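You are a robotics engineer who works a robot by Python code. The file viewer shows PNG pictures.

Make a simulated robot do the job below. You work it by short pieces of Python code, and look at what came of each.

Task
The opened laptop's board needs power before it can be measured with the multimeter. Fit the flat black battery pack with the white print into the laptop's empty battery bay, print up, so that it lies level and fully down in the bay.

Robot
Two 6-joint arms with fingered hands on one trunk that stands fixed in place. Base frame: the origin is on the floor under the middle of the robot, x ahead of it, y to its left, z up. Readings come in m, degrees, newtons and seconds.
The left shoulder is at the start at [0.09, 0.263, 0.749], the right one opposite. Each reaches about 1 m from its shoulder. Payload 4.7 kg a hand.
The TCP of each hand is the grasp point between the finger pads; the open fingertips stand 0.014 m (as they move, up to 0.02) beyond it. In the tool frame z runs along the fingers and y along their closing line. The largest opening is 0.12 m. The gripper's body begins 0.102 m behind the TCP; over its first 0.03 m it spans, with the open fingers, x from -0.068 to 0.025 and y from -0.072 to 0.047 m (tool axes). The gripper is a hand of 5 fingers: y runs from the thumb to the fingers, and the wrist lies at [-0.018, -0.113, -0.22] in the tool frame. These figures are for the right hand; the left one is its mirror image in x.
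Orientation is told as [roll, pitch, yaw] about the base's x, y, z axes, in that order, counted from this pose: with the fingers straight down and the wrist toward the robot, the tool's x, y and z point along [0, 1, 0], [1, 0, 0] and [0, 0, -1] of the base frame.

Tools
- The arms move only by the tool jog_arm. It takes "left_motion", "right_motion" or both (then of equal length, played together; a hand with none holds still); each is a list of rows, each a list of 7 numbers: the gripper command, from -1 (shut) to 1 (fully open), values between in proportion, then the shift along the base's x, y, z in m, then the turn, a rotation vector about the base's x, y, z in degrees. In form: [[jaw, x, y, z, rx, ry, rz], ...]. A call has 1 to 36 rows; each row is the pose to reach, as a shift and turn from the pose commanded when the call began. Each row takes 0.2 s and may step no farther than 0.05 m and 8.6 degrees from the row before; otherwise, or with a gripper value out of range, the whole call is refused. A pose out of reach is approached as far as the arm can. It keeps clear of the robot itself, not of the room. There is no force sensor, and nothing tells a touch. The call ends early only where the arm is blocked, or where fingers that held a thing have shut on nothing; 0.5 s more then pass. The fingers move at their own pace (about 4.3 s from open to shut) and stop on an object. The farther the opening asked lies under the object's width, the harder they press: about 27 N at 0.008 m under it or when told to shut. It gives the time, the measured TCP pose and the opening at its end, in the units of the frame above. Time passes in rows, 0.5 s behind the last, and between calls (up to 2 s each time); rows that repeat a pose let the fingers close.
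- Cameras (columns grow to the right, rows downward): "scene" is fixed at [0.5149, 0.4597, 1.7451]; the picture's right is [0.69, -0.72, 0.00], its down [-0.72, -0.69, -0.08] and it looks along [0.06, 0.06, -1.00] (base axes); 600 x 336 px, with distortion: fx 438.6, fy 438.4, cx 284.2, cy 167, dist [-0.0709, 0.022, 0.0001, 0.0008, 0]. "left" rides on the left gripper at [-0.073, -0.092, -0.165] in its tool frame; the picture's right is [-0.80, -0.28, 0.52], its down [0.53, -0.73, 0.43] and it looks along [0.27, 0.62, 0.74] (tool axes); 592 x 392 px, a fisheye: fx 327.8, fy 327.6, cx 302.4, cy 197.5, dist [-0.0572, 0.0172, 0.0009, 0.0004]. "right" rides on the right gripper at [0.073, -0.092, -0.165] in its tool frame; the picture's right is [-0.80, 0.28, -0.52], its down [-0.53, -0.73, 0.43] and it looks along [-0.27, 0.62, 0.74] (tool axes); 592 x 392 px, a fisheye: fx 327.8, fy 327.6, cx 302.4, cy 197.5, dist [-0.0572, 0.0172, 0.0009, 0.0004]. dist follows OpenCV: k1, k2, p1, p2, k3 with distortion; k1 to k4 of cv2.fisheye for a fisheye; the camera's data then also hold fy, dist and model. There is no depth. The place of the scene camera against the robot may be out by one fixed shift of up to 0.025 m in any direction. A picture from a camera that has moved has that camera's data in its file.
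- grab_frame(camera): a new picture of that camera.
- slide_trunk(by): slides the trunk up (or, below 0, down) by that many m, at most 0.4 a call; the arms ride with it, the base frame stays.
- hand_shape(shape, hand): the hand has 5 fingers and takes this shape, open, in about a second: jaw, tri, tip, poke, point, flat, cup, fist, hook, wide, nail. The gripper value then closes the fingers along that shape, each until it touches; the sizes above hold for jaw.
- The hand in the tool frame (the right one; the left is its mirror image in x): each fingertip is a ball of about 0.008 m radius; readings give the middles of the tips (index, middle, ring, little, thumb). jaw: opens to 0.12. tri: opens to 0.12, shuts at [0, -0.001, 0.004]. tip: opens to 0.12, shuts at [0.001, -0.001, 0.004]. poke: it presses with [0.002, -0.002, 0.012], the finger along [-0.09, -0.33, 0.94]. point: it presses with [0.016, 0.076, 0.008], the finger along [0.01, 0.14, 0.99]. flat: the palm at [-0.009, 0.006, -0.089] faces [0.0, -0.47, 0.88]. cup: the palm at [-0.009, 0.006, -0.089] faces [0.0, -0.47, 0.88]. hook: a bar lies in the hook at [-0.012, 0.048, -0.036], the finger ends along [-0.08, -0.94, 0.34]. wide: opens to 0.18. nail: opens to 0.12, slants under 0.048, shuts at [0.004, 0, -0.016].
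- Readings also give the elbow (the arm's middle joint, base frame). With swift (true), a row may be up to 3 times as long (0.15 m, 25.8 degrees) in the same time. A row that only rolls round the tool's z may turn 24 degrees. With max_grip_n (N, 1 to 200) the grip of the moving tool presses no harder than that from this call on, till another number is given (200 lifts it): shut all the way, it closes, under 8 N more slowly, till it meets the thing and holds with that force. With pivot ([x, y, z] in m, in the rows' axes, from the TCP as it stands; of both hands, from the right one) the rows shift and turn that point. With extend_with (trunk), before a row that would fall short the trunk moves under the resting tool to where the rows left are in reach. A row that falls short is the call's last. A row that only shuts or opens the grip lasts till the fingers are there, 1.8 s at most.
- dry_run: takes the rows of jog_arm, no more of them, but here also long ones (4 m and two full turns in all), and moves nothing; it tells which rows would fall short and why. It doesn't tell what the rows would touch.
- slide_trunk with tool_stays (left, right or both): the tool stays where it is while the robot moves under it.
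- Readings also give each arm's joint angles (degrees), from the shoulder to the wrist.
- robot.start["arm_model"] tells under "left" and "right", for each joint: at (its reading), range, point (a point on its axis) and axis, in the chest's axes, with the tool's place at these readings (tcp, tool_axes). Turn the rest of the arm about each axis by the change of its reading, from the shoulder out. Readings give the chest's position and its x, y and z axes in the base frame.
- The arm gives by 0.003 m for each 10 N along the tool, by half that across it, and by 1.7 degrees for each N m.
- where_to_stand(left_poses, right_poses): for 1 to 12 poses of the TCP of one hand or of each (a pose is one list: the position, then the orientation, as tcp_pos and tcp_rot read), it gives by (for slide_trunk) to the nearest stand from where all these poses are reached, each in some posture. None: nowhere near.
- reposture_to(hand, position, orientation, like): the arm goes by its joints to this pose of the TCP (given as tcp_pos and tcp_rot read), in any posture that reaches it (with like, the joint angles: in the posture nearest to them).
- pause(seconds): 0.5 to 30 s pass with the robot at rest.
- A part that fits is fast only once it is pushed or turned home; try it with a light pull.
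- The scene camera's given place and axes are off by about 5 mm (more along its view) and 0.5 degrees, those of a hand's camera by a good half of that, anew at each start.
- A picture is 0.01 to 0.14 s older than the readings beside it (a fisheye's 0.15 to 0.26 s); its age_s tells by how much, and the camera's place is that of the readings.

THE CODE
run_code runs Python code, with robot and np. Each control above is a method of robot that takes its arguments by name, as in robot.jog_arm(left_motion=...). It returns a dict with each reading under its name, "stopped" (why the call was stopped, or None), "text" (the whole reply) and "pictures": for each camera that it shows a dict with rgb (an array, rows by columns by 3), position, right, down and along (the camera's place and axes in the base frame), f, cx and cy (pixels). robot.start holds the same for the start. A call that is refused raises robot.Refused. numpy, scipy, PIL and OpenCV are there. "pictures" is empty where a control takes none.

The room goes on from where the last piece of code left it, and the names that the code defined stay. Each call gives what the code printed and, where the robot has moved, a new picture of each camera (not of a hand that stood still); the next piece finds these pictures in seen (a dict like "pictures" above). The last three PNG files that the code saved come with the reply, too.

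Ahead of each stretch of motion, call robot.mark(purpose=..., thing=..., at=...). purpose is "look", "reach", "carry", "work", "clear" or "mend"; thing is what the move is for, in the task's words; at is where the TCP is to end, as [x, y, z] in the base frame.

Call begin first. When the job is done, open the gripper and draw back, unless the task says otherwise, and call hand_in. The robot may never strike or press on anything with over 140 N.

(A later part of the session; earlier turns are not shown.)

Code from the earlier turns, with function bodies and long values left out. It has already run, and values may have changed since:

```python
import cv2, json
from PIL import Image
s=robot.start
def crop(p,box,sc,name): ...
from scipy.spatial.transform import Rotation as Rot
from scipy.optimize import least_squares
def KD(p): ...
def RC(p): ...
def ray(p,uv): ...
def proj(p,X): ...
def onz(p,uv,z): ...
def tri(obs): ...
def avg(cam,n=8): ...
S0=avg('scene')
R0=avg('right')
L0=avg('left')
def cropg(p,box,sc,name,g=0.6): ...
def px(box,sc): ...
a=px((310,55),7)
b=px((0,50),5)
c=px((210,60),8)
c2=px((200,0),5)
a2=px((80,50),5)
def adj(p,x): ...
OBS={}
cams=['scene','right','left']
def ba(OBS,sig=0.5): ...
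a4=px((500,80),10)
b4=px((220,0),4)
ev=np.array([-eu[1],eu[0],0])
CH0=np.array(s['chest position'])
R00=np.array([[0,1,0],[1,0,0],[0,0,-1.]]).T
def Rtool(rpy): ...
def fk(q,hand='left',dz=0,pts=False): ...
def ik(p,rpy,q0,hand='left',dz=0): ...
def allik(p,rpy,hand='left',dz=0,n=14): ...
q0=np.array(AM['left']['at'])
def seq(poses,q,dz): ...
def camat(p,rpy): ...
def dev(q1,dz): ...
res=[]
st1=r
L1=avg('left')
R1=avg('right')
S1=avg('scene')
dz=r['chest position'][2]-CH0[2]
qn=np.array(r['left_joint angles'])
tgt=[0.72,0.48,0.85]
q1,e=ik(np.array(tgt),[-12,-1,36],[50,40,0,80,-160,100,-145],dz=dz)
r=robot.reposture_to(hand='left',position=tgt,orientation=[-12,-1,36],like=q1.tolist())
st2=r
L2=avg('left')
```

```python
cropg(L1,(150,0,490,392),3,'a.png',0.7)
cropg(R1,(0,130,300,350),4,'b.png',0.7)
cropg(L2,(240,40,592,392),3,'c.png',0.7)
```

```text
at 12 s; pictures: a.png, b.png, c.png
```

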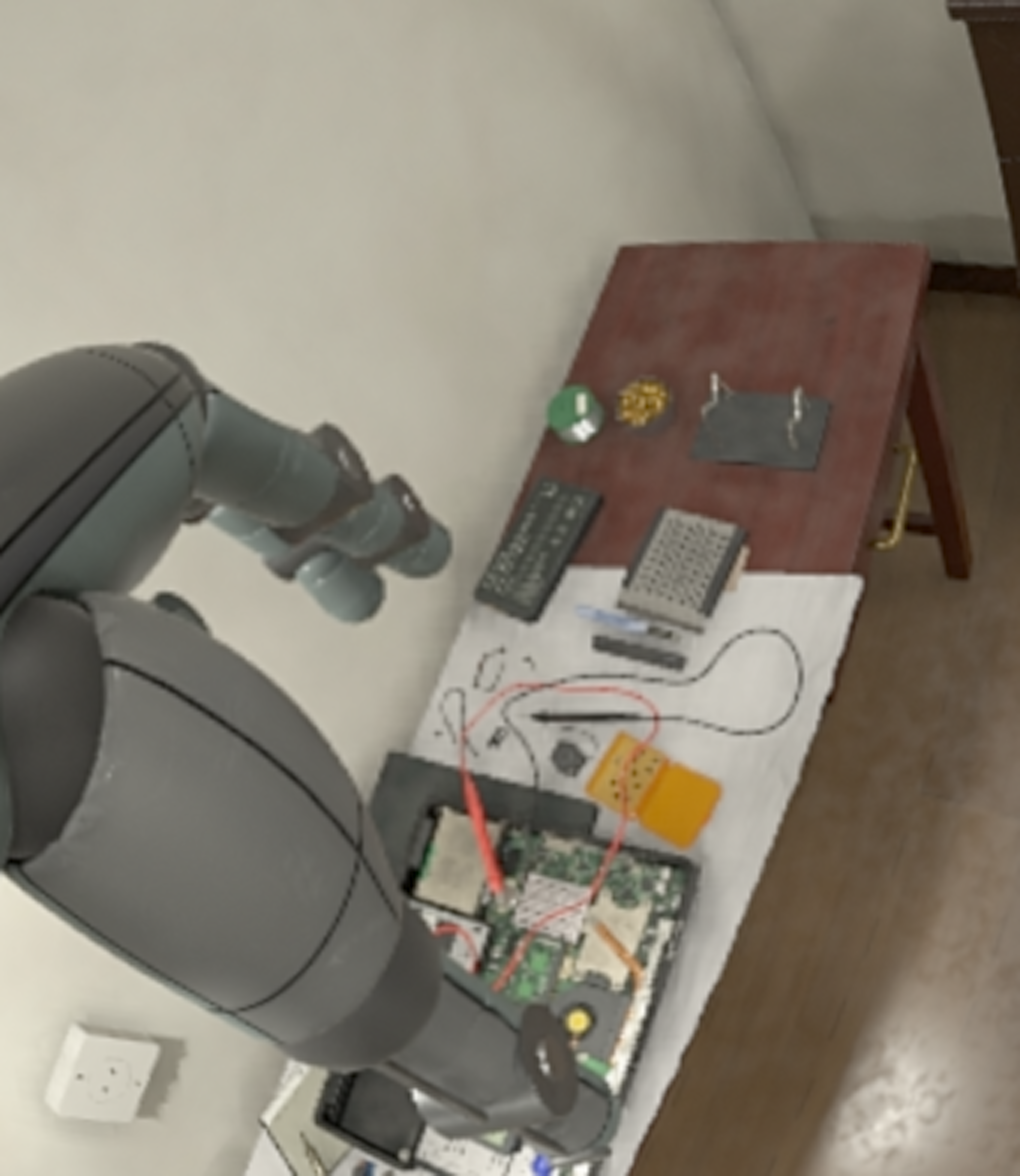

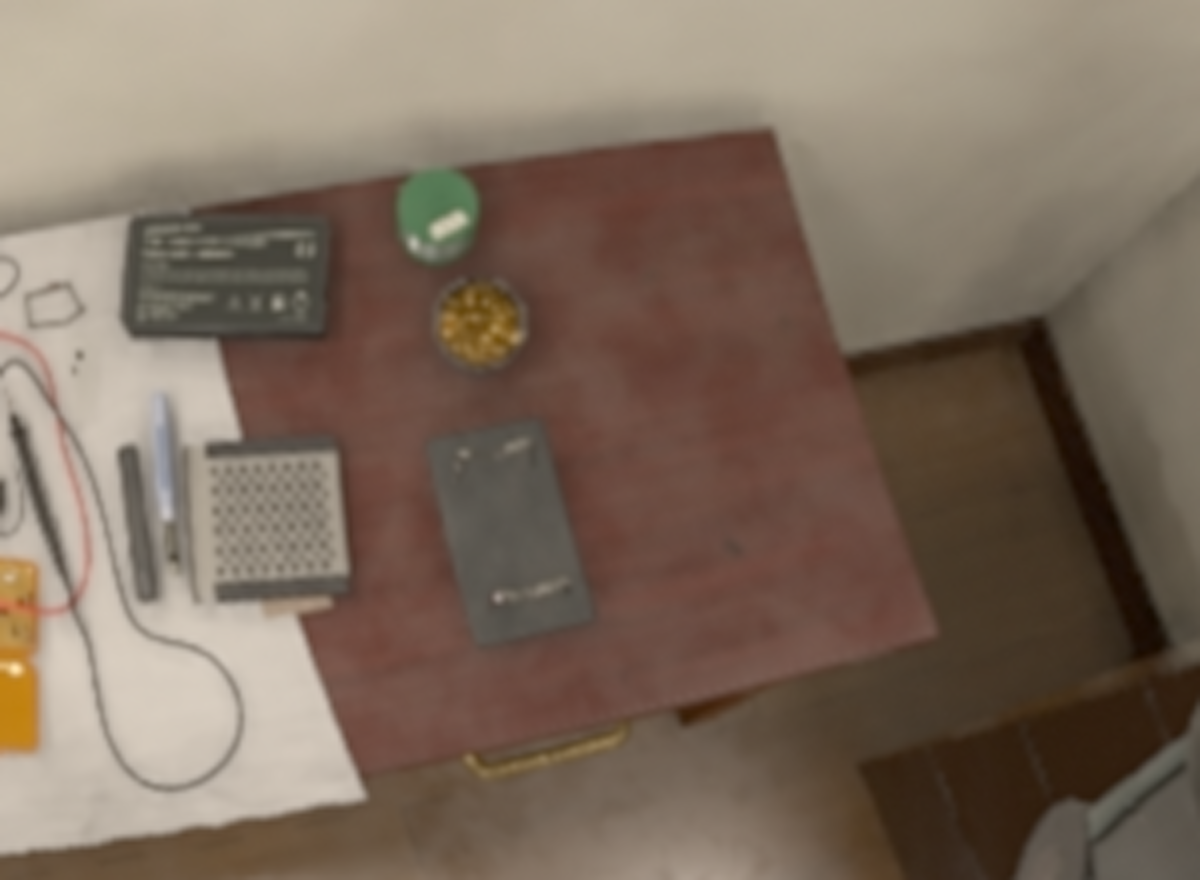

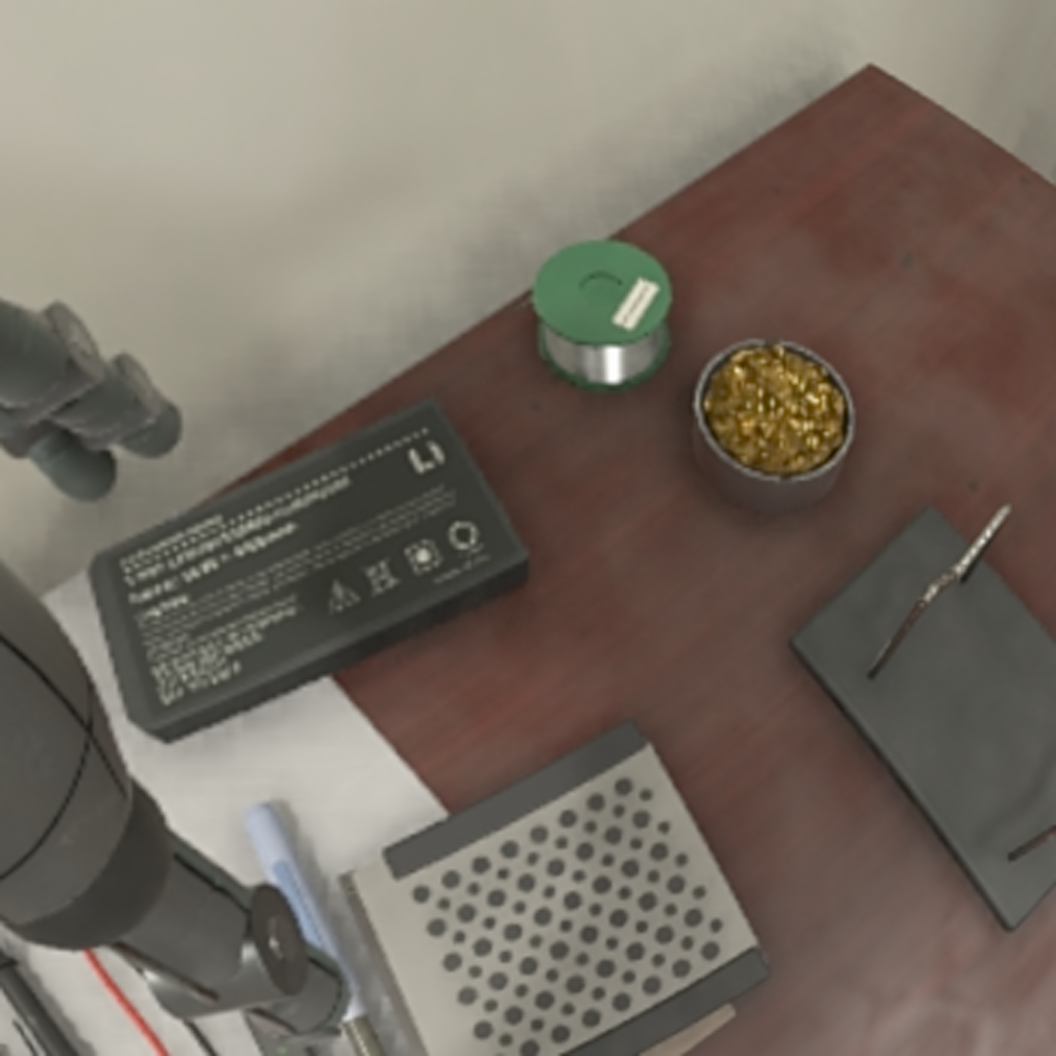

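```python
l1=px((150,0),3);r1=px((0,130),4);l2=px((240,40),3);l2b=px((250,100),4);s2=px((0,0),2)
def add(k,*o): OBS.setdefault(k,[]).extend(o)
add('Li',('left',L2,l2b(529,370)),('right',R1,r1(305,249)))
add('sq',('left',L2,l2b(525,501)),('right',R1,r1(279,303)))
add('ring',('left',L2,l2b(579,474)),('right',R1,r1(302,302)))
add('lab',('left',L2,l2b(808,165)),('right',R1,r1(449,225)),('left',L1,l1(582,402)))
add('pl_fl',('left',L2,l2(793,641)),('right',R1,r1(428,440)),('left',L1,l1(693,457)))
add('pl_nl',('left',L2,l2(1012,927)),('right',R1,r1(478,645)),('left',L1,l1(815,469)))
add('pl_nr',('right',R1,r1(595,620)),('left',L1,l1(831,401)))
add('tan_r',('left',L2,l2(737,1013)),('right',R1,r1(332,607)))
add('h1',('left',L2,l2(421,894)))
add('h3',('left',L2,l2(624,787)),('scene',S0,a(447,635)),('right',R0,b(289,568)))
add('tFR',('left',L2,l2(870,64)),('left',L1,l1(620,246)),('right',R1,r1(773,128)),('right',R0,b4(104,273)),('scene',S0,s2(1043,131)))
add('tNR',('left',L1,l1(927,246)),('right',R1,r1(937,633)),('right',R0,b4(394,985)),('scene',S0,s2(1064,445)))
add('cloth',('left',L1,l1(863,575)),('right',R1,r1(367,798)),('left',L0,c2(960,452)),('scene',S0,s2(734,459)))
add('wallc',('right',R1,r1(1042,314)),('scene',S0,a4(760,273)))
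add('floorc',('right',R1,r1(1020,345)),('scene',S0,a4(622,347)))
add('fan',('left',L1,l1(578,1021)),('scene',S0,a2(507,703)))
CAL,PT=ba(OBS)
print(CAL);[print(k,v,round(v@ev,4)) for k,v in PT.items()]
S=adj(S0,CAL['scene'])
cropg(S1,(10,15,100,65),10,'a.png',1.0)
cropg(L1,(155,330,225,385),12,'b.png',1.0)
box=(230,140,320,220)
im=cropg(L2,box,10,'c.png',0.55)
def tipsw(r): return np.array(r['left_fingertips'])@Rtool(r['left_tcp_rot']).T+r['left_tcp_pos']
for cm,col in((L2,(255,0,0)),(adj(L2,CAL['left']),(0,255,0))):
  for u in proj(cm,tipsw(st2)): cv2.circle(im,tuple(((u-box[:2]+.5)*10).astype(int).tolist()),4,col,-1)
Image.fromarray(im).save('c.png')
for p_,st in((L0,s),(L1,st1),(L2,st2)):
    R=Rtool(st['left_tcp_rot']);print(R.T@(p_['position']-np.array(st['left_tcp_pos'])),(R.T@RC(p_)).T.ravel())
```

```text
rms px 0.26353331909968813
{'scene': array([ 0.0073,  0.0096,  0.0147, -0.0076, -0.0033,  0.0029]), 'right': array([ 0.0004,  0.0019,  0.0004, -0.0016, -0.0007,  0.0009]), 'left': array([-0.0004, -0.002 , -0.0001, -0.0048,  0.006 , -0.004 ])}
Li [0.8476 0.4738 0.7425] 0.9317
sq [0.8086 0.467  0.7436] 0.8995
ring [0.8181 0.4549 0.7427] 0.8976
lab [0.9142 0.4019 0.7539] 0.9269
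pl_fl [0.7977 0.3389 0.7306] 0.8004
pl_nl [0.709  0.25   0.7302] 0.6749
pl_nr [0.7621 0.1966 0.7315] 0.6739
tan_r [0.6793 0.3386 0.725 ] 0.7173
tan_l [0.6478 0.3704 0.7263] 0.718
h1 [0.7012 0.4436 0.7336] 0.8076
h2 [0.6543 0.4067 0.7343] 0.7485
bNR [0.8158 0.4331 0.7399] 0.8803
bFR [0.8745 0.4767 0.7426] 0.9526
screw [0.3122 0.8238 0.7507] 0.8068
screw2 [0.3725 0.89   0.748 ] 0.8964
lcd [0.3124 0.7397 0.7595] 0.7469
plug [0.3703 0.7166 0.7814] 0.771
h3 [0.7431 0.3895 0.7341] 0.7984
tFR [1.1327 0.2636 0.7236] 0.9812
tNR [ 0.8707 -0.0036  0.7189] 0.607
cloth [0.593  0.2683 0.7237] 0.6067
wallc [ 1.5292 -0.1074  0.1236] 0.9937
floorc [ 1.522  -0.1159  0.0373] 0.9827
fan [0.3667 0.6345 0.7471] 0.7098
[-0.0704 -0.0911 -0.1654] [-0.8042 -0.2788  0.5249  0.5324 -0.7306  0.4275  0.2644  0.6231  0.736 ]
[-0.0723 -0.0928 -0.1659] [-0.8031 -0.2799  0.526   0.5332 -0.7317  0.4247  0.2659  0.6216  0.7368]
[-0.0736 -0.0913 -0.1649] [-0.8029 -0.2778  0.5274  0.5327 -0.7313  0.4259  0.2675  0.6228  0.7352]
at 12 s; pictures: a.png, b.png, c.png
```

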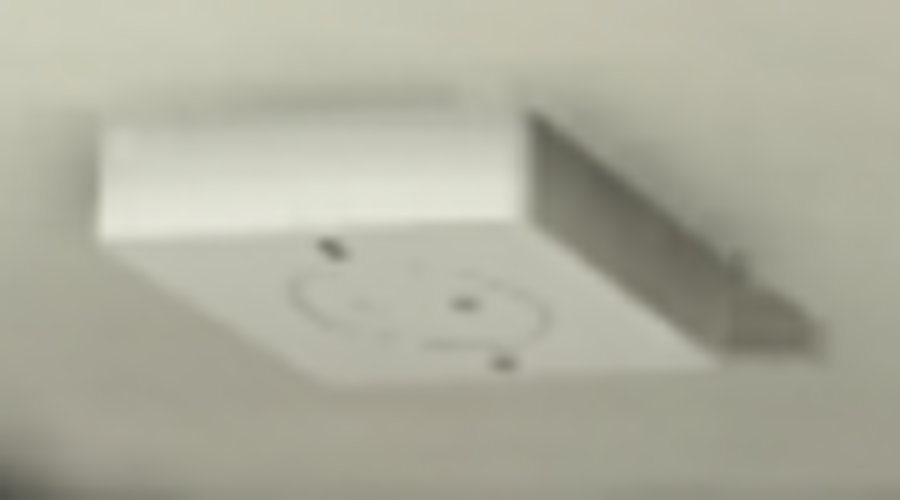

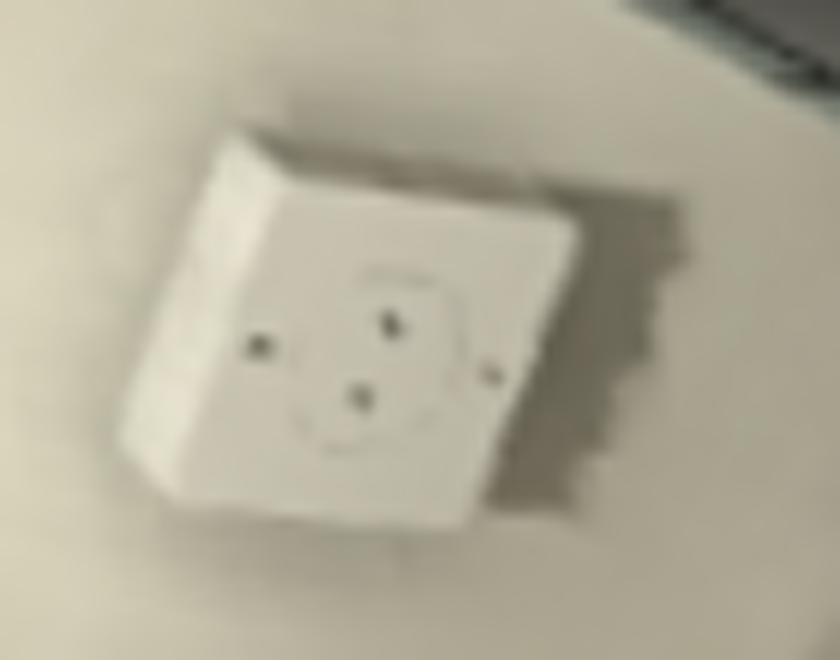

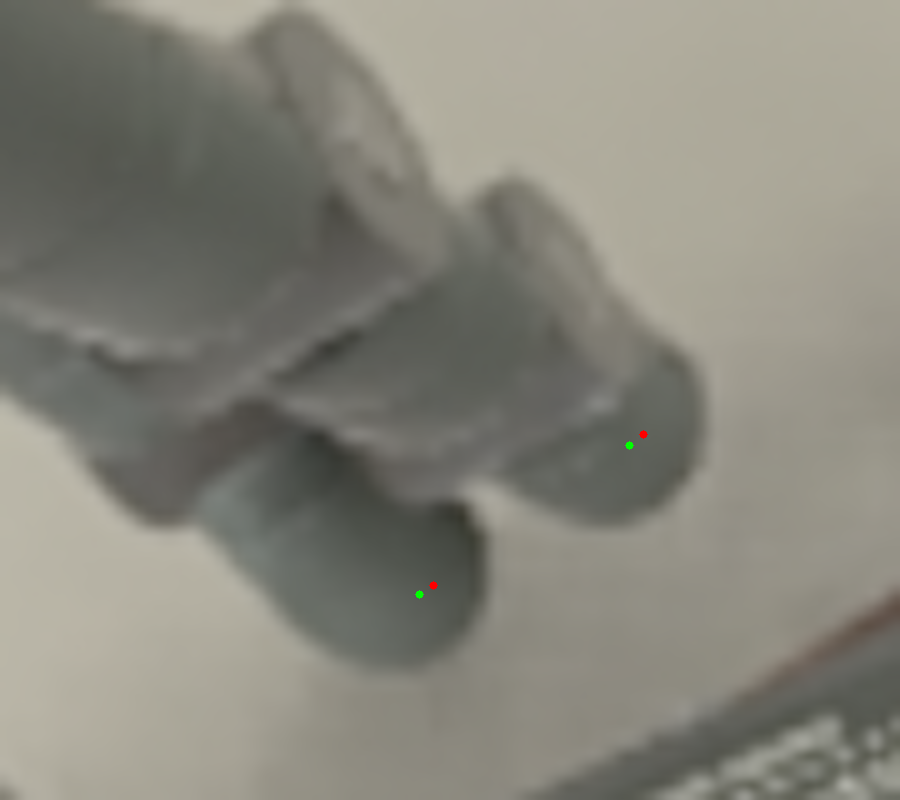

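```python
sa=px((10,15),10);lb=px((155,330),12);lc=px((230,140),10)
add('so1',('scene',S0,sa(332,249)),('left',L1,lb(259,346)))
add('so2',('scene',S0,sa(464,303)),('left',L1,lb(391,325)))
add('so3',('scene',S0,sa(503,363)),('left',L1,lb(492,375)))
add('sow',('scene',S0,sa(527,105)),('left',L1,lb(232,125)))
add('sof',('scene',S0,sa(525,218)),('left',L1,lb(288,178)))
TIPOBS=[(L2,st2,0,lc(609,428)),(L2,st2,1,lc(392,577))]
LEVEL=[['tFR','tNR','cloth'],['Li','sq','ring'],['h1','h2','h3'],['pl_fl','pl_nl','pl_nr']]
def ba2(OBS,sig=0.4):
    ks=list(OBS); X0=np.concatenate([tri([(adj(p,CAL[cn]),u) for cn,p,u in OBS[k]])[0] for k in ks])
    ims={}
    for i,k in enumerate(ks):
        for cn,p,u in OBS[k]: ims.setdefault(id(p),[cn,p,[],[]]);ims[id(p)][2].append(i);ims[id(p)][3].append(u)
    ids=list(ims);n=18+6*len(ids)
    pr=np.array([.014]*3+[np.radians(.4)]*3+([.002]*3+[np.radians(.25)]*3)*2+sum([([1e-5]*6 if ims[i][0]=='scene' else [.0009]*3+[np.radians(.1)]*3) for i in ids],[]))
    def cam(x,i):
        cn,p=ims[i][:2];j=cams.index(cn);m=ids.index(i);return adj(p,x[6*j:6*j+6]+x[18+6*m:24+6*m])
    def f(x):
        r=[x[:n]/pr];X=x[n:].reshape(-1,3)
        for i in ids: r.append(((proj(cam(x,i),X[ims[i][2]])-np.array(ims[i][3]))/sig).ravel())
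        for p,st,j,u in TIPOBS: r.append((proj(cam(x,id(p)),tipsw(st)[j])[0]-u)/1.5)
        for g in LEVEL: z=np.array([X[ks.index(k),2] for k in g]);r.append((z-z.mean())/0.0007)
        r.append([X[ks.index('floorc'),2]/0.01])
        return np.concatenate(r)
    o=least_squares(f,np.r_[np.zeros(n),X0],x_scale=0.01,loss='soft_l1',f_scale=2)
    print('rms',np.sqrt(np.mean(o.fun[n:]**2))*sig)
    return {cn:o.x[6*j:6*j+6] for j,cn in enumerate(cams)},{k:o.x[n+3*i:n+3+3*i] for i,k in enumerate(ks)},{i:cam(o.x,i) for i in ids}
CAL,PT,CM=ba2(OBS)
print(CAL);[print(k,v,round(v@ev,4)) for k,v in PT.items()]
S=CM[id(S0)];A2=CM[id(L2)];A0=CM[id(L0)]
zt=np.mean([PT[k][2] for k in['Li','sq','ring']])
# battery box
def boxpts(cx,cy,yaw,Lx,W,zt,th):
    ex=np.array([np.sin(yaw),-np.cos(yaw),0]);ey=np.array([np.cos(yaw),np.sin(yaw),0]);c_=np.array([cx,cy,zt])
    d={}
    for n_,sx,sy in(('FL',-1,1),('FR',1,1),('NR',1,-1),('NL',-1,-1)):
        d[n_]=c_+ex*sx*Lx/2+ey*sy*W/2;d[n_+'b']=d[n_]-[0,0,th]
    return d
bo=[(A2,'FL',l2b(78,502)),(A2,'FR',l2b(541,288)),(A2,'NR',l2b(667,497)),(A2,'NRb',l2b(662,535)),(A2,'NLb',l2b(183,752)),(A2,'NL',l2b(157,733)),
(S,'FR',a(528,163)),(S,'NR',a(503,386)),(A0,'NLb',c(245,595)),(A0,'FL',c(80,513)),(A0,'NRb',c(540,172))]
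o=least_squares(lambda x:np.concatenate([proj(cm,boxpts(*x[:5],zt,x[5])[k])[0]-u for cm,k,u in bo]),[.805,.51,.63,.137,.077,.017],loss='soft_l1')
print(o.x,np.degrees(o.x[2]),zt,o.fun.round(1));BX=o.x
bp=boxpts(*BX[:5],zt,BX[5])
def drawbox(im,cm,bp,box,sc,col=(255,0,0)):
    E=[('FL','FR'),('FR','NR'),('NR','NL'),('NL','FL')];E+=[(a_+'b',b_+'b') for a_,b_ in E]+[(k,k+'b') for k in('FL','FR','NR','NL')]
    for a_,b_ in E:
        u=(proj(cm,np.linspace(bp[a_],bp[b_],12))-box[:2]+.5)*sc-.5
        cv2.polylines(im,[u.round().astype(np.int32)],False,col,1)
box=(255,160,430,300);im=cropg(L2,box,6,'a.png',0.5);drawbox(im,A2,bp,box,6);Image.fromarray(im).save('b.png')
```

```text
rms 0.23489429853793423
{'scene': array([ 0.0078,  0.0124,  0.0147, -0.0053, -0.0036,  0.0041]), 'right': array([ 0.0009,  0.0021,  0.0008, -0.0035, -0.0002,  0.0009]), 'left': array([ 0.0009, -0.0002,  0.0007, -0.003 ,  0.0062, -0.0035])}
Li [0.8484 0.4731 0.7397] 0.9318
sq [0.8096 0.4666 0.7401] 0.8999
ring [0.8188 0.4543 0.7398] 0.8976
lab [0.9153 0.4009 0.751 ] 0.927
pl_fl [0.7981 0.3378 0.7277] 0.7999
pl_nl [0.7088 0.2488 0.7276] 0.6739
pl_nr [0.7627 0.1951 0.7279] 0.6732
tan_r [0.6791 0.3376 0.7224] 0.7165
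tan_l [0.6476 0.3697 0.7234] 0.7174
h1 [0.7012 0.443  0.731 ] 0.8072
h2 [0.6543 0.4062 0.7313] 0.7481
bNR [0.8164 0.4324 0.7369] 0.8802
bFR [0.8755 0.476  0.7395] 0.9528
screw [0.3117 0.825  0.7471] 0.8073
screw2 [0.3723 0.8915 0.7442] 0.8973
lcd [0.3119 0.7404 0.7561] 0.747
plug [0.3699 0.717  0.7781] 0.771
h3 [0.7433 0.3887 0.7312] 0.7979
tFR [1.1344 0.2618 0.7208] 0.981
tNR [ 0.8684 -0.0038  0.7205] 0.6052
cloth [0.5929 0.2673 0.7207] 0.606
wallc [ 1.5445 -0.1163  0.0992] 0.9982
floorc [ 1.5435 -0.1277  0.0013] 0.9893
fan [0.3665 0.6343 0.7456] 0.7095
so1 [0.4157 0.9815 0.9548] 0.9919
so2 [0.4224 0.9761 0.9223] 0.9928
so3 [0.4158 0.9822 0.8899] 0.9925
sow [0.4608 0.9681 0.9637] 1.014
sof [0.4455 0.9538 0.9619] 0.993
[0.8044 0.5098 0.6216 0.1385 0.0746 0.018 ] 35.61760705403066 0.7398590595588187 [ 2.6 -0.2 -0.6  0.1 -0.9  0.2  1.3 -1.  -0.7  0.5 -0.8 -0.2  0.1  0.4
 -0.1 -0.   2.9 -1.  -0.6  0.2  1.1  0.2]
at 12 s; pictures: a.png, b.png
```

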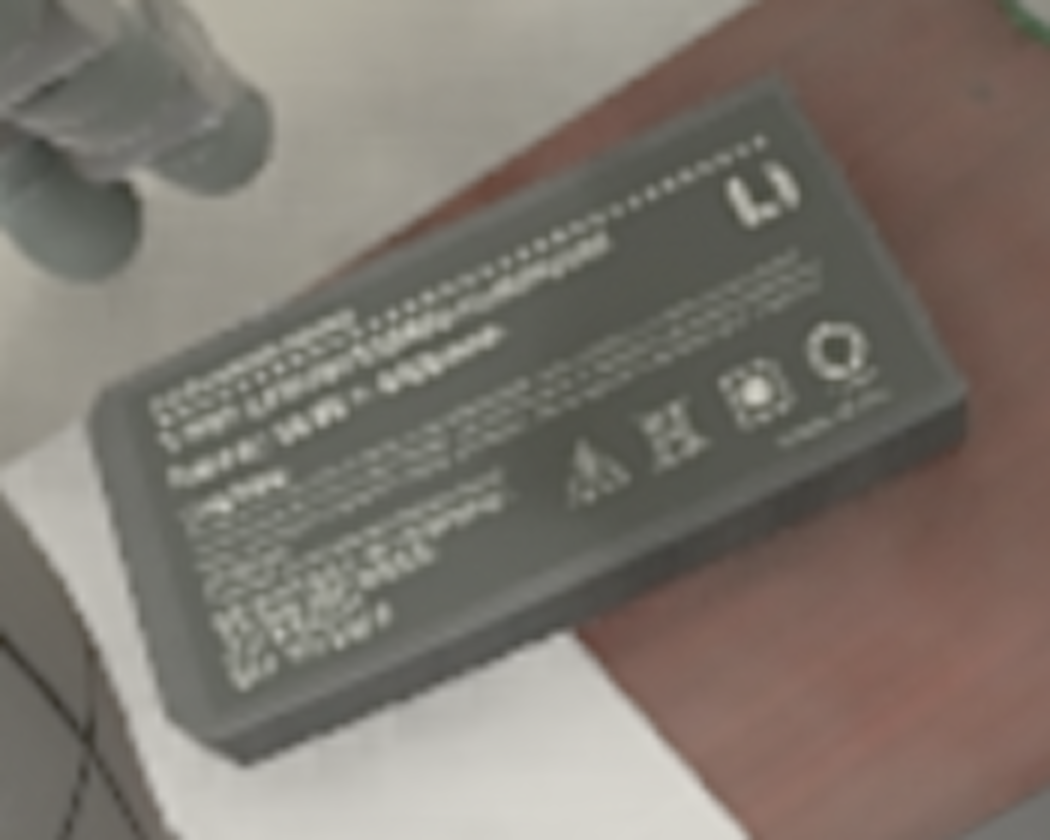

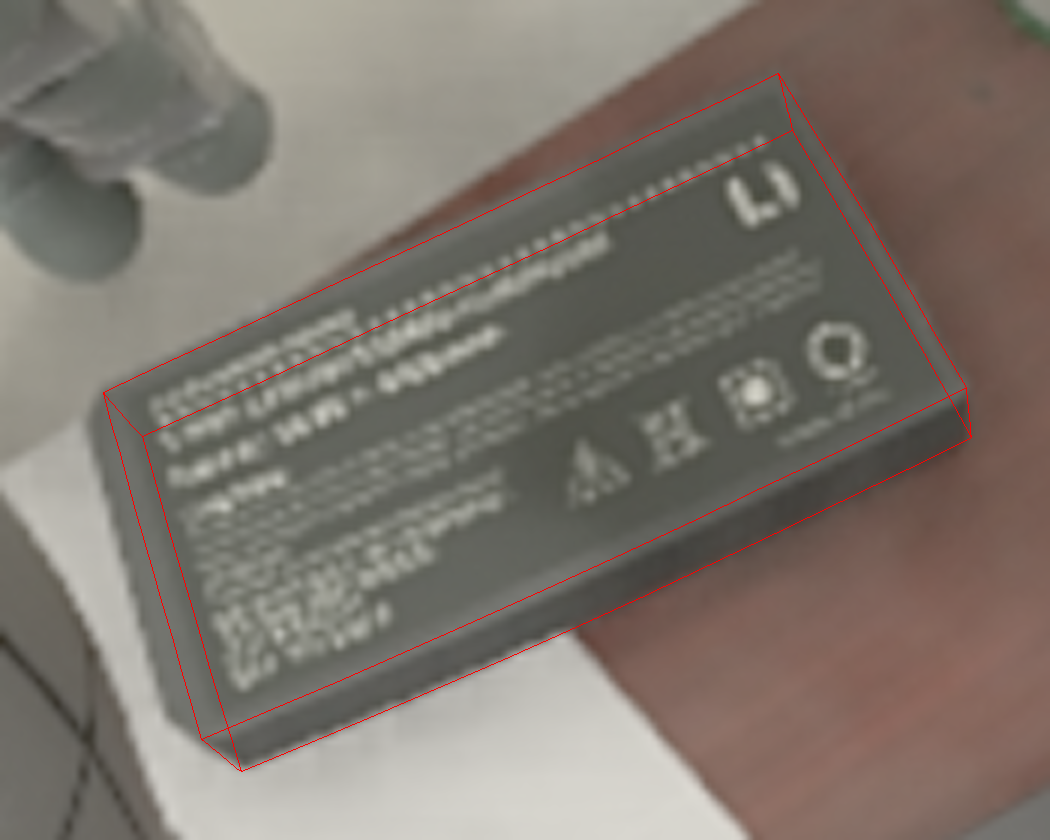

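```python
def totool(st,X): return (np.array(X)-st['left_tcp_pos'])@Rtool(st['left_tcp_rot'])
def on_toolx(cm,st,u,x):
    o,d=ray(cm,u);R=Rtool(st['left_tcp_rot']);o=totool(st,o);d=d@R;return o+d*(x-o[0])/d[0]
for nm,u in(('PIP',lc(350,120)),('DIP',lc(560,255)),('tip',lc(609,428))):
    print(nm,[on_toolx(A2,st2,u,x) for x in(-0.01,-0.018,-0.021,-0.024)])
def ortho(cm,src,c0,yaw,z,w,h,res=0.0002,g=0.5):
    ex=np.array([np.sin(yaw),-np.cos(yaw),0]);ey=np.array([np.cos(yaw),np.sin(yaw),0])
    xs=np.arange(-w/2,w/2,res);ys=np.arange(h/2,-h/2,-res);XX,YY=np.meshgrid(xs,ys)
    Pn=np.array([c0[0],c0[1],z])+XX[...,None]*ex+YY[...,None]*ey
    u=proj(cm,Pn.reshape(-1,3)).reshape(*XX.shape,2).astype(np.float32)
    im=cv2.remap(src['f32'].astype(np.float32),u[...,0],u[...,1],cv2.INTER_CUBIC)
    return (np.clip(im/255,0,1)**g*255).astype(np.uint8)
bc=[0.386,0.815];byaw=np.radians(49.5)
Image.fromarray(ortho(S,S1,bc,byaw,0.745,0.2,0.14)).save('a.png')
Image.fromarray(ortho(A0,L0,bc,byaw,0.745,0.2,0.14)).save('b.png')
cropg(L0,(212,105,262,140),20,'c.png',0.5)
```

```text
PIP [array([-0.01  ,  0.081 , -0.0237]), array([-0.018 ,  0.0596, -0.0412]), array([-0.021 ,  0.0516, -0.0478]), array([-0.024 ,  0.0436, -0.0543])]
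DIP [array([-0.01  ,  0.089 ,  0.0063]), array([-0.018 ,  0.0666, -0.0149]), array([-0.021 ,  0.0582, -0.0228]), array([-0.024 ,  0.0498, -0.0308])]
tip [array([-0.01  ,  0.0679,  0.0035]), array([-0.018 ,  0.0482, -0.0173]), array([-0.021 ,  0.0407, -0.0252]), array([-0.024 ,  0.0333, -0.033 ])]
at 12 s; pictures: a.png, b.png, c.png
```

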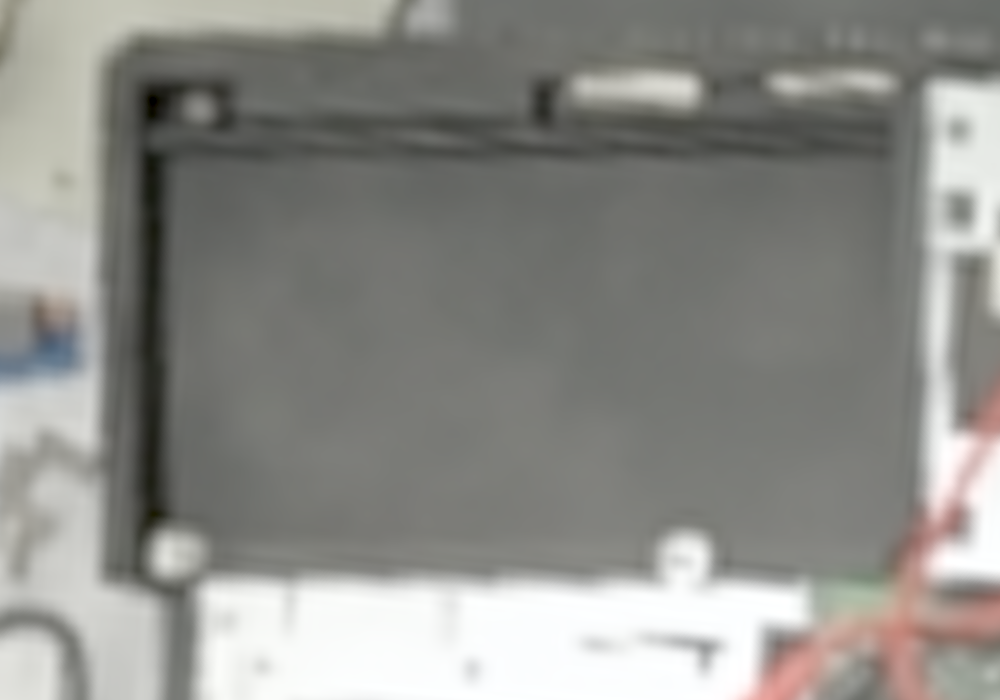

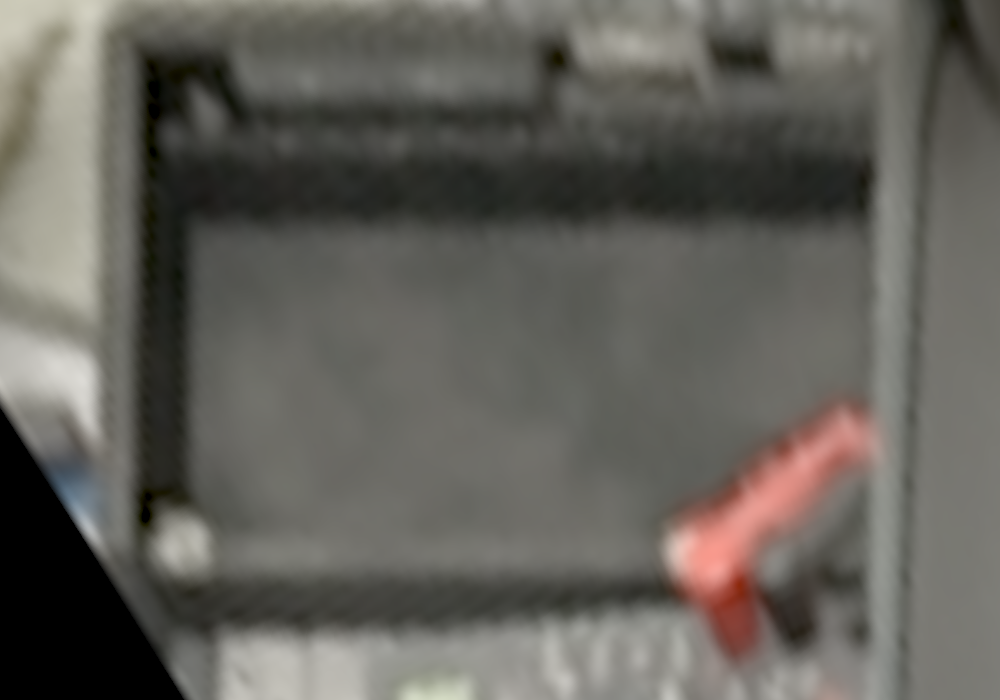

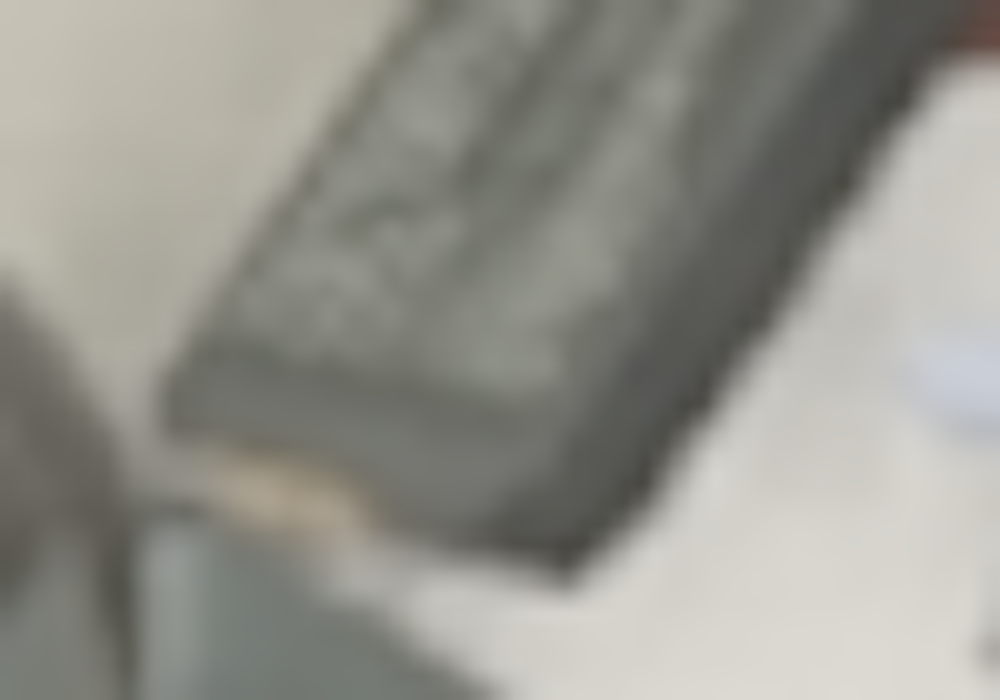

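```python
from scipy.interpolate import PchipInterpolator
CMD={'p':np.array([0.72,0.48,0.85]),'rpy':np.array([-12,-1,36.]),'g':1.0}
def gv(w): return w/0.06-1
def plan(wps,n,g=None,gfrac=0.6):
    W=np.array([np.r_[CMD['p'],CMD['rpy']]]+[np.r_[p,r_] for p,r_ in wps])
    d=np.r_[0,np.cumsum(np.linalg.norm(np.diff(W[:,:3],axis=0),axis=1)+1e-6)];f=PchipInterpolator(d/d[-1],W)
    rows=[];g=CMD['g'] if g is None else g
    for i in range(1,n+1):
        t=i/n;w=f(t*t*(3-2*t));rv=Rot.from_matrix(Rtool(w[3:])@Rtool(CMD['rpy']).T).as_rotvec(degrees=True)
        rows.append([float(CMD['g']+(g-CMD['g'])*min(1,t/gfrac)),*map(float,w[:3]-CMD['p']),*map(float,rv)])
    return rows,dict(p=W[-1,:3],rpy=W[-1,3:],g=g)
def show(r):
    for k in('stopped','t','left_tcp_pos','left_tcp_rot','left_finger_gap','left_fingertips','left_joint angles','left_elbow','chest position'): print(k,r[k])
def go(wps,n,g=None,gfrac=0.6,**kw):
    rows,new=plan(wps,n,g,gfrac)
    d=robot.dry_run(left_motion=rows)
    if 'fall short: row' in d['text']: print('NOT MOVED',d['text']);return None
    r=robot.jog_arm(left_motion=rows,**kw);CMD.update(new);show(r);return r
yw=BX[2];eyb=np.array([np.cos(yw),np.sin(yw),0]);elb=np.array([-np.sin(yw),np.cos(yw),0])
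gp=np.array([BX[0],BX[1],0])-0.004*eyb+0.002*elb
GR=[-12,-1,np.degrees(yw)]
rows,_=plan([(gp+[0,0,0.773],GR),(gp+[0,0,0.743],GR)],12);print(robot.dry_run(left_motion=rows)['text'])
r=go([(gp-0.022*eyb+[0,0,0.803],GR),(gp+[0,0,0.773],GR)],10,g=gv(0.09),gfrac=0.3)
if r:
    st3=r;L3=avg('left');S3=avg('scene');R3=avg('right')
    print(tipsw(r))
    box=(220,160,460,350);im=cropg(L3,box,5,'a.png',0.5);drawbox(im,adj(L3,CAL['left']),bp,box,5);Image.fromarray(im).save('a.png')
    cropg(R3,(0,130,130,260),7,'b.png',0.6)
```

```text
every row is in reach
left fingertips at the last pose, as now bent (base frame): [[0.861, 0.54, 0.742], [0.85, 0.556, 0.737], [0.767, 0.538, 0.8], [0.758, 0.549, 0.805], [0.744, 0.469, 0.74]]
stopped None
t 14.5
left_tcp_pos [0.8009, 0.5085, 0.7735]
left_tcp_rot [-12.0, -0.8, 35.6]
left_finger_gap 0.0891
left_fingertips [[-0.0103, 0.0535, 0.0056], [0.0102, 0.0529, 0.005], [0.0283, -0.008, -0.0662], [0.0427, -0.01, -0.0748], [0.001, -0.0554, 0.0025]]
left_joint angles [37.7, 36.2, 0.0, 75.8, -159.8, 77.7, -139.2]
left_elbow [0.3613, 0.4858, 0.8763]
chest position [0.005, 0.002, 1.1171]
[[0.851  0.5305 0.7709]
 [0.8388 0.5466 0.7672]
 [0.7696 0.5371 0.8323]
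 [0.7587 0.5488 0.8376]
 [0.7556 0.4766 0.7701]]
at 15 s; pictures: scene, left, a.png, b.png
```

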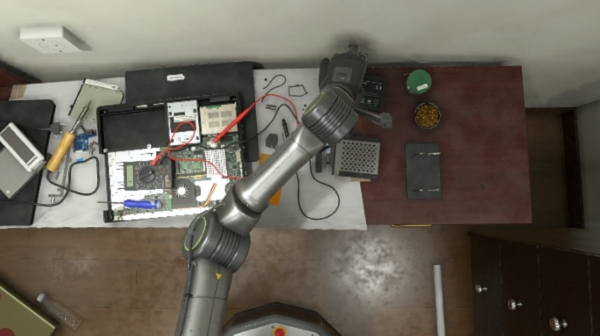

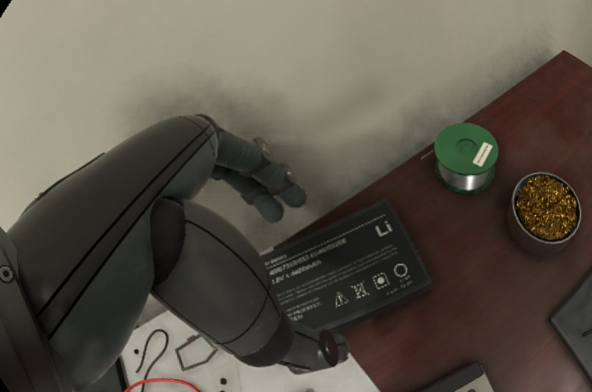

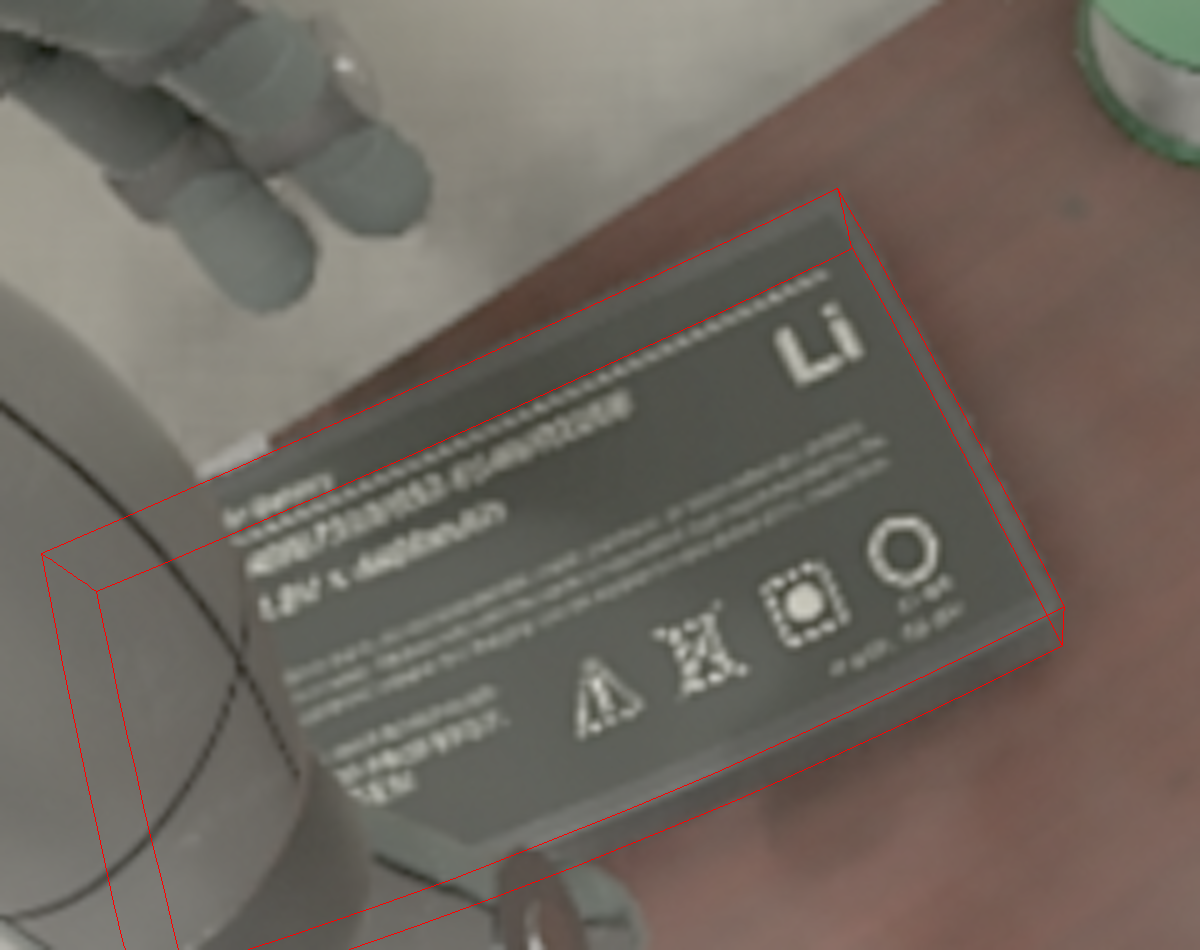

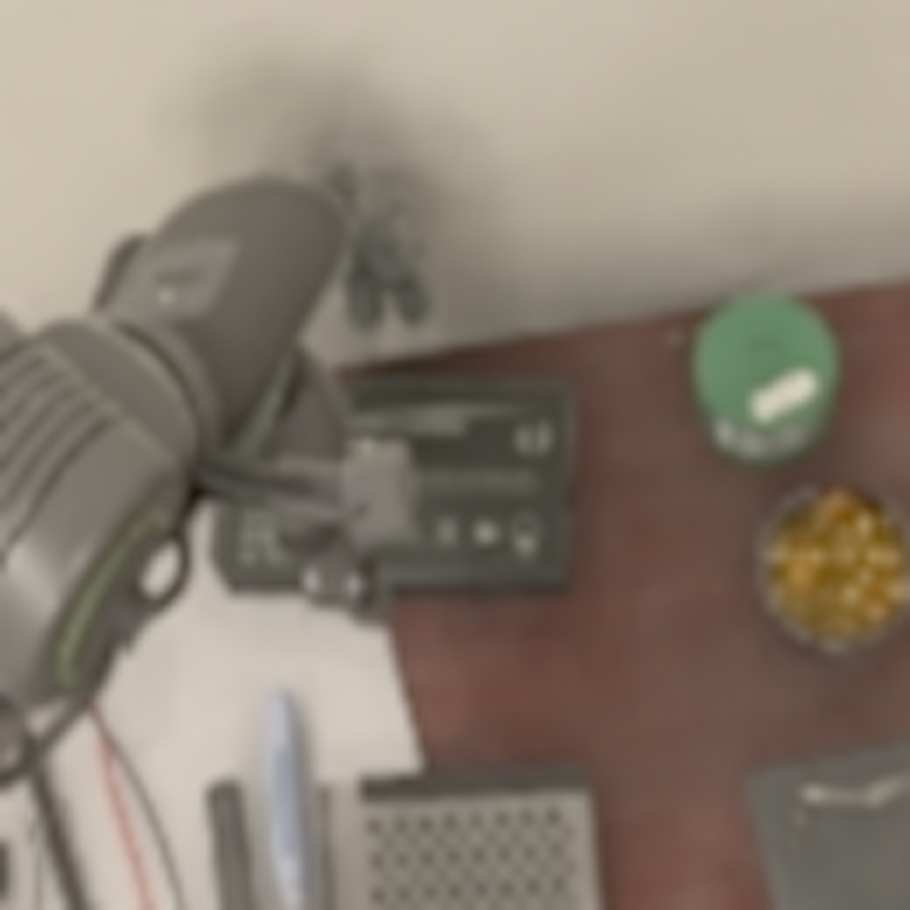

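```python
l3=px((220,160),5)
add('Li',('left',L3,l3(819,347)));add('sq',('left',L3,l3(805,602)));add('ring',('left',L3,l3(903,550)))
TIPOBS+= [(L3,st3,0,l3(381,187)),(L3,st3,1,l3(268,262))]
CAL,PT,CM=ba2(OBS);print(CAL['left'],[PT[k] for k in('Li','sq','ring')])
zt2=np.mean([PT[k][2] for k in['Li','sq','ring']]);print(zt2)
assert abs(zt2-0.74)<0.0025
gz=zt2-0.0012
robot.mark(purpose="reach",thing="flat black battery pack",at=(gp+0.004*eyb+[0,0,gz]).tolist())
rows,new=plan([(gp+[0,0,gz],GR)],5)
last=np.array(rows[-1])
for i,w in enumerate([0.085,0.080,0.075,0.070,0.066,0.066,0.066]):
    q=last.copy();q[0]=gv(w);q[1:4]+=eyb*0.004*min(1,(i+1)/3);rows.append(q.tolist())
new['p']=new['p']+0.004*eyb;new['g']=gv(0.066)
d=robot.dry_run(left_motion=rows);print(d['text']);assert 'every row is in reach' in d['text']
r=robot.jog_arm(left_motion=rows,max_grip_n=20);CMD.update(new);show(r);st4=r
L4=avg('left');print(tipsw(r))
box=(220,160,460,350);im=cropg(L4,box,5,'a.png',0.5);drawbox(im,adj(L4,CAL['left']),bp,box,5);Image.fromarray(im).save('a.png')
```

```text
rms 0.2360105915812845
[ 0.0013 -0.0003  0.0006 -0.0027  0.0065 -0.0035] [array([0.8489, 0.4726, 0.7391]), array([0.8104, 0.4662, 0.7393]), array([0.8198, 0.4542, 0.7389])]
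0.7390712570228253
every row is in reach
left fingertips at the last pose, as now bent (base frame): [[0.853, 0.533, 0.736], [0.841, 0.549, 0.732], [0.771, 0.54, 0.796], [0.761, 0.552, 0.801], [0.759, 0.479, 0.734]]
stopped None
t 17.4
left_tcp_pos [0.8034, 0.5103, 0.737]
left_tcp_rot [-12.0, -0.8, 35.6]
left_finger_gap 0.0719
left_fingertips [[-0.0104, 0.0461, 0.0053], [0.0108, 0.0466, 0.0055], [0.0303, -0.0067, -0.0771], [0.0435, -0.0072, -0.0834], [-0.0001, -0.0447, 0.004]]
left_joint angles [36.5, 34.6, 0.0, 72.3, -161.0, 72.9, -140.1]
left_elbow [0.3519, 0.48, 0.8657]
chest position [0.0067, 0.0034, 1.1166]
[[0.8475 0.528  0.7346]
 [0.8359 0.5451 0.73  ]
 [0.7706 0.543  0.806 ]
 [0.7619 0.5542 0.8094]
 [0.7676 0.4836 0.7325]]
at 17 s; pictures: scene, left, a.png
```

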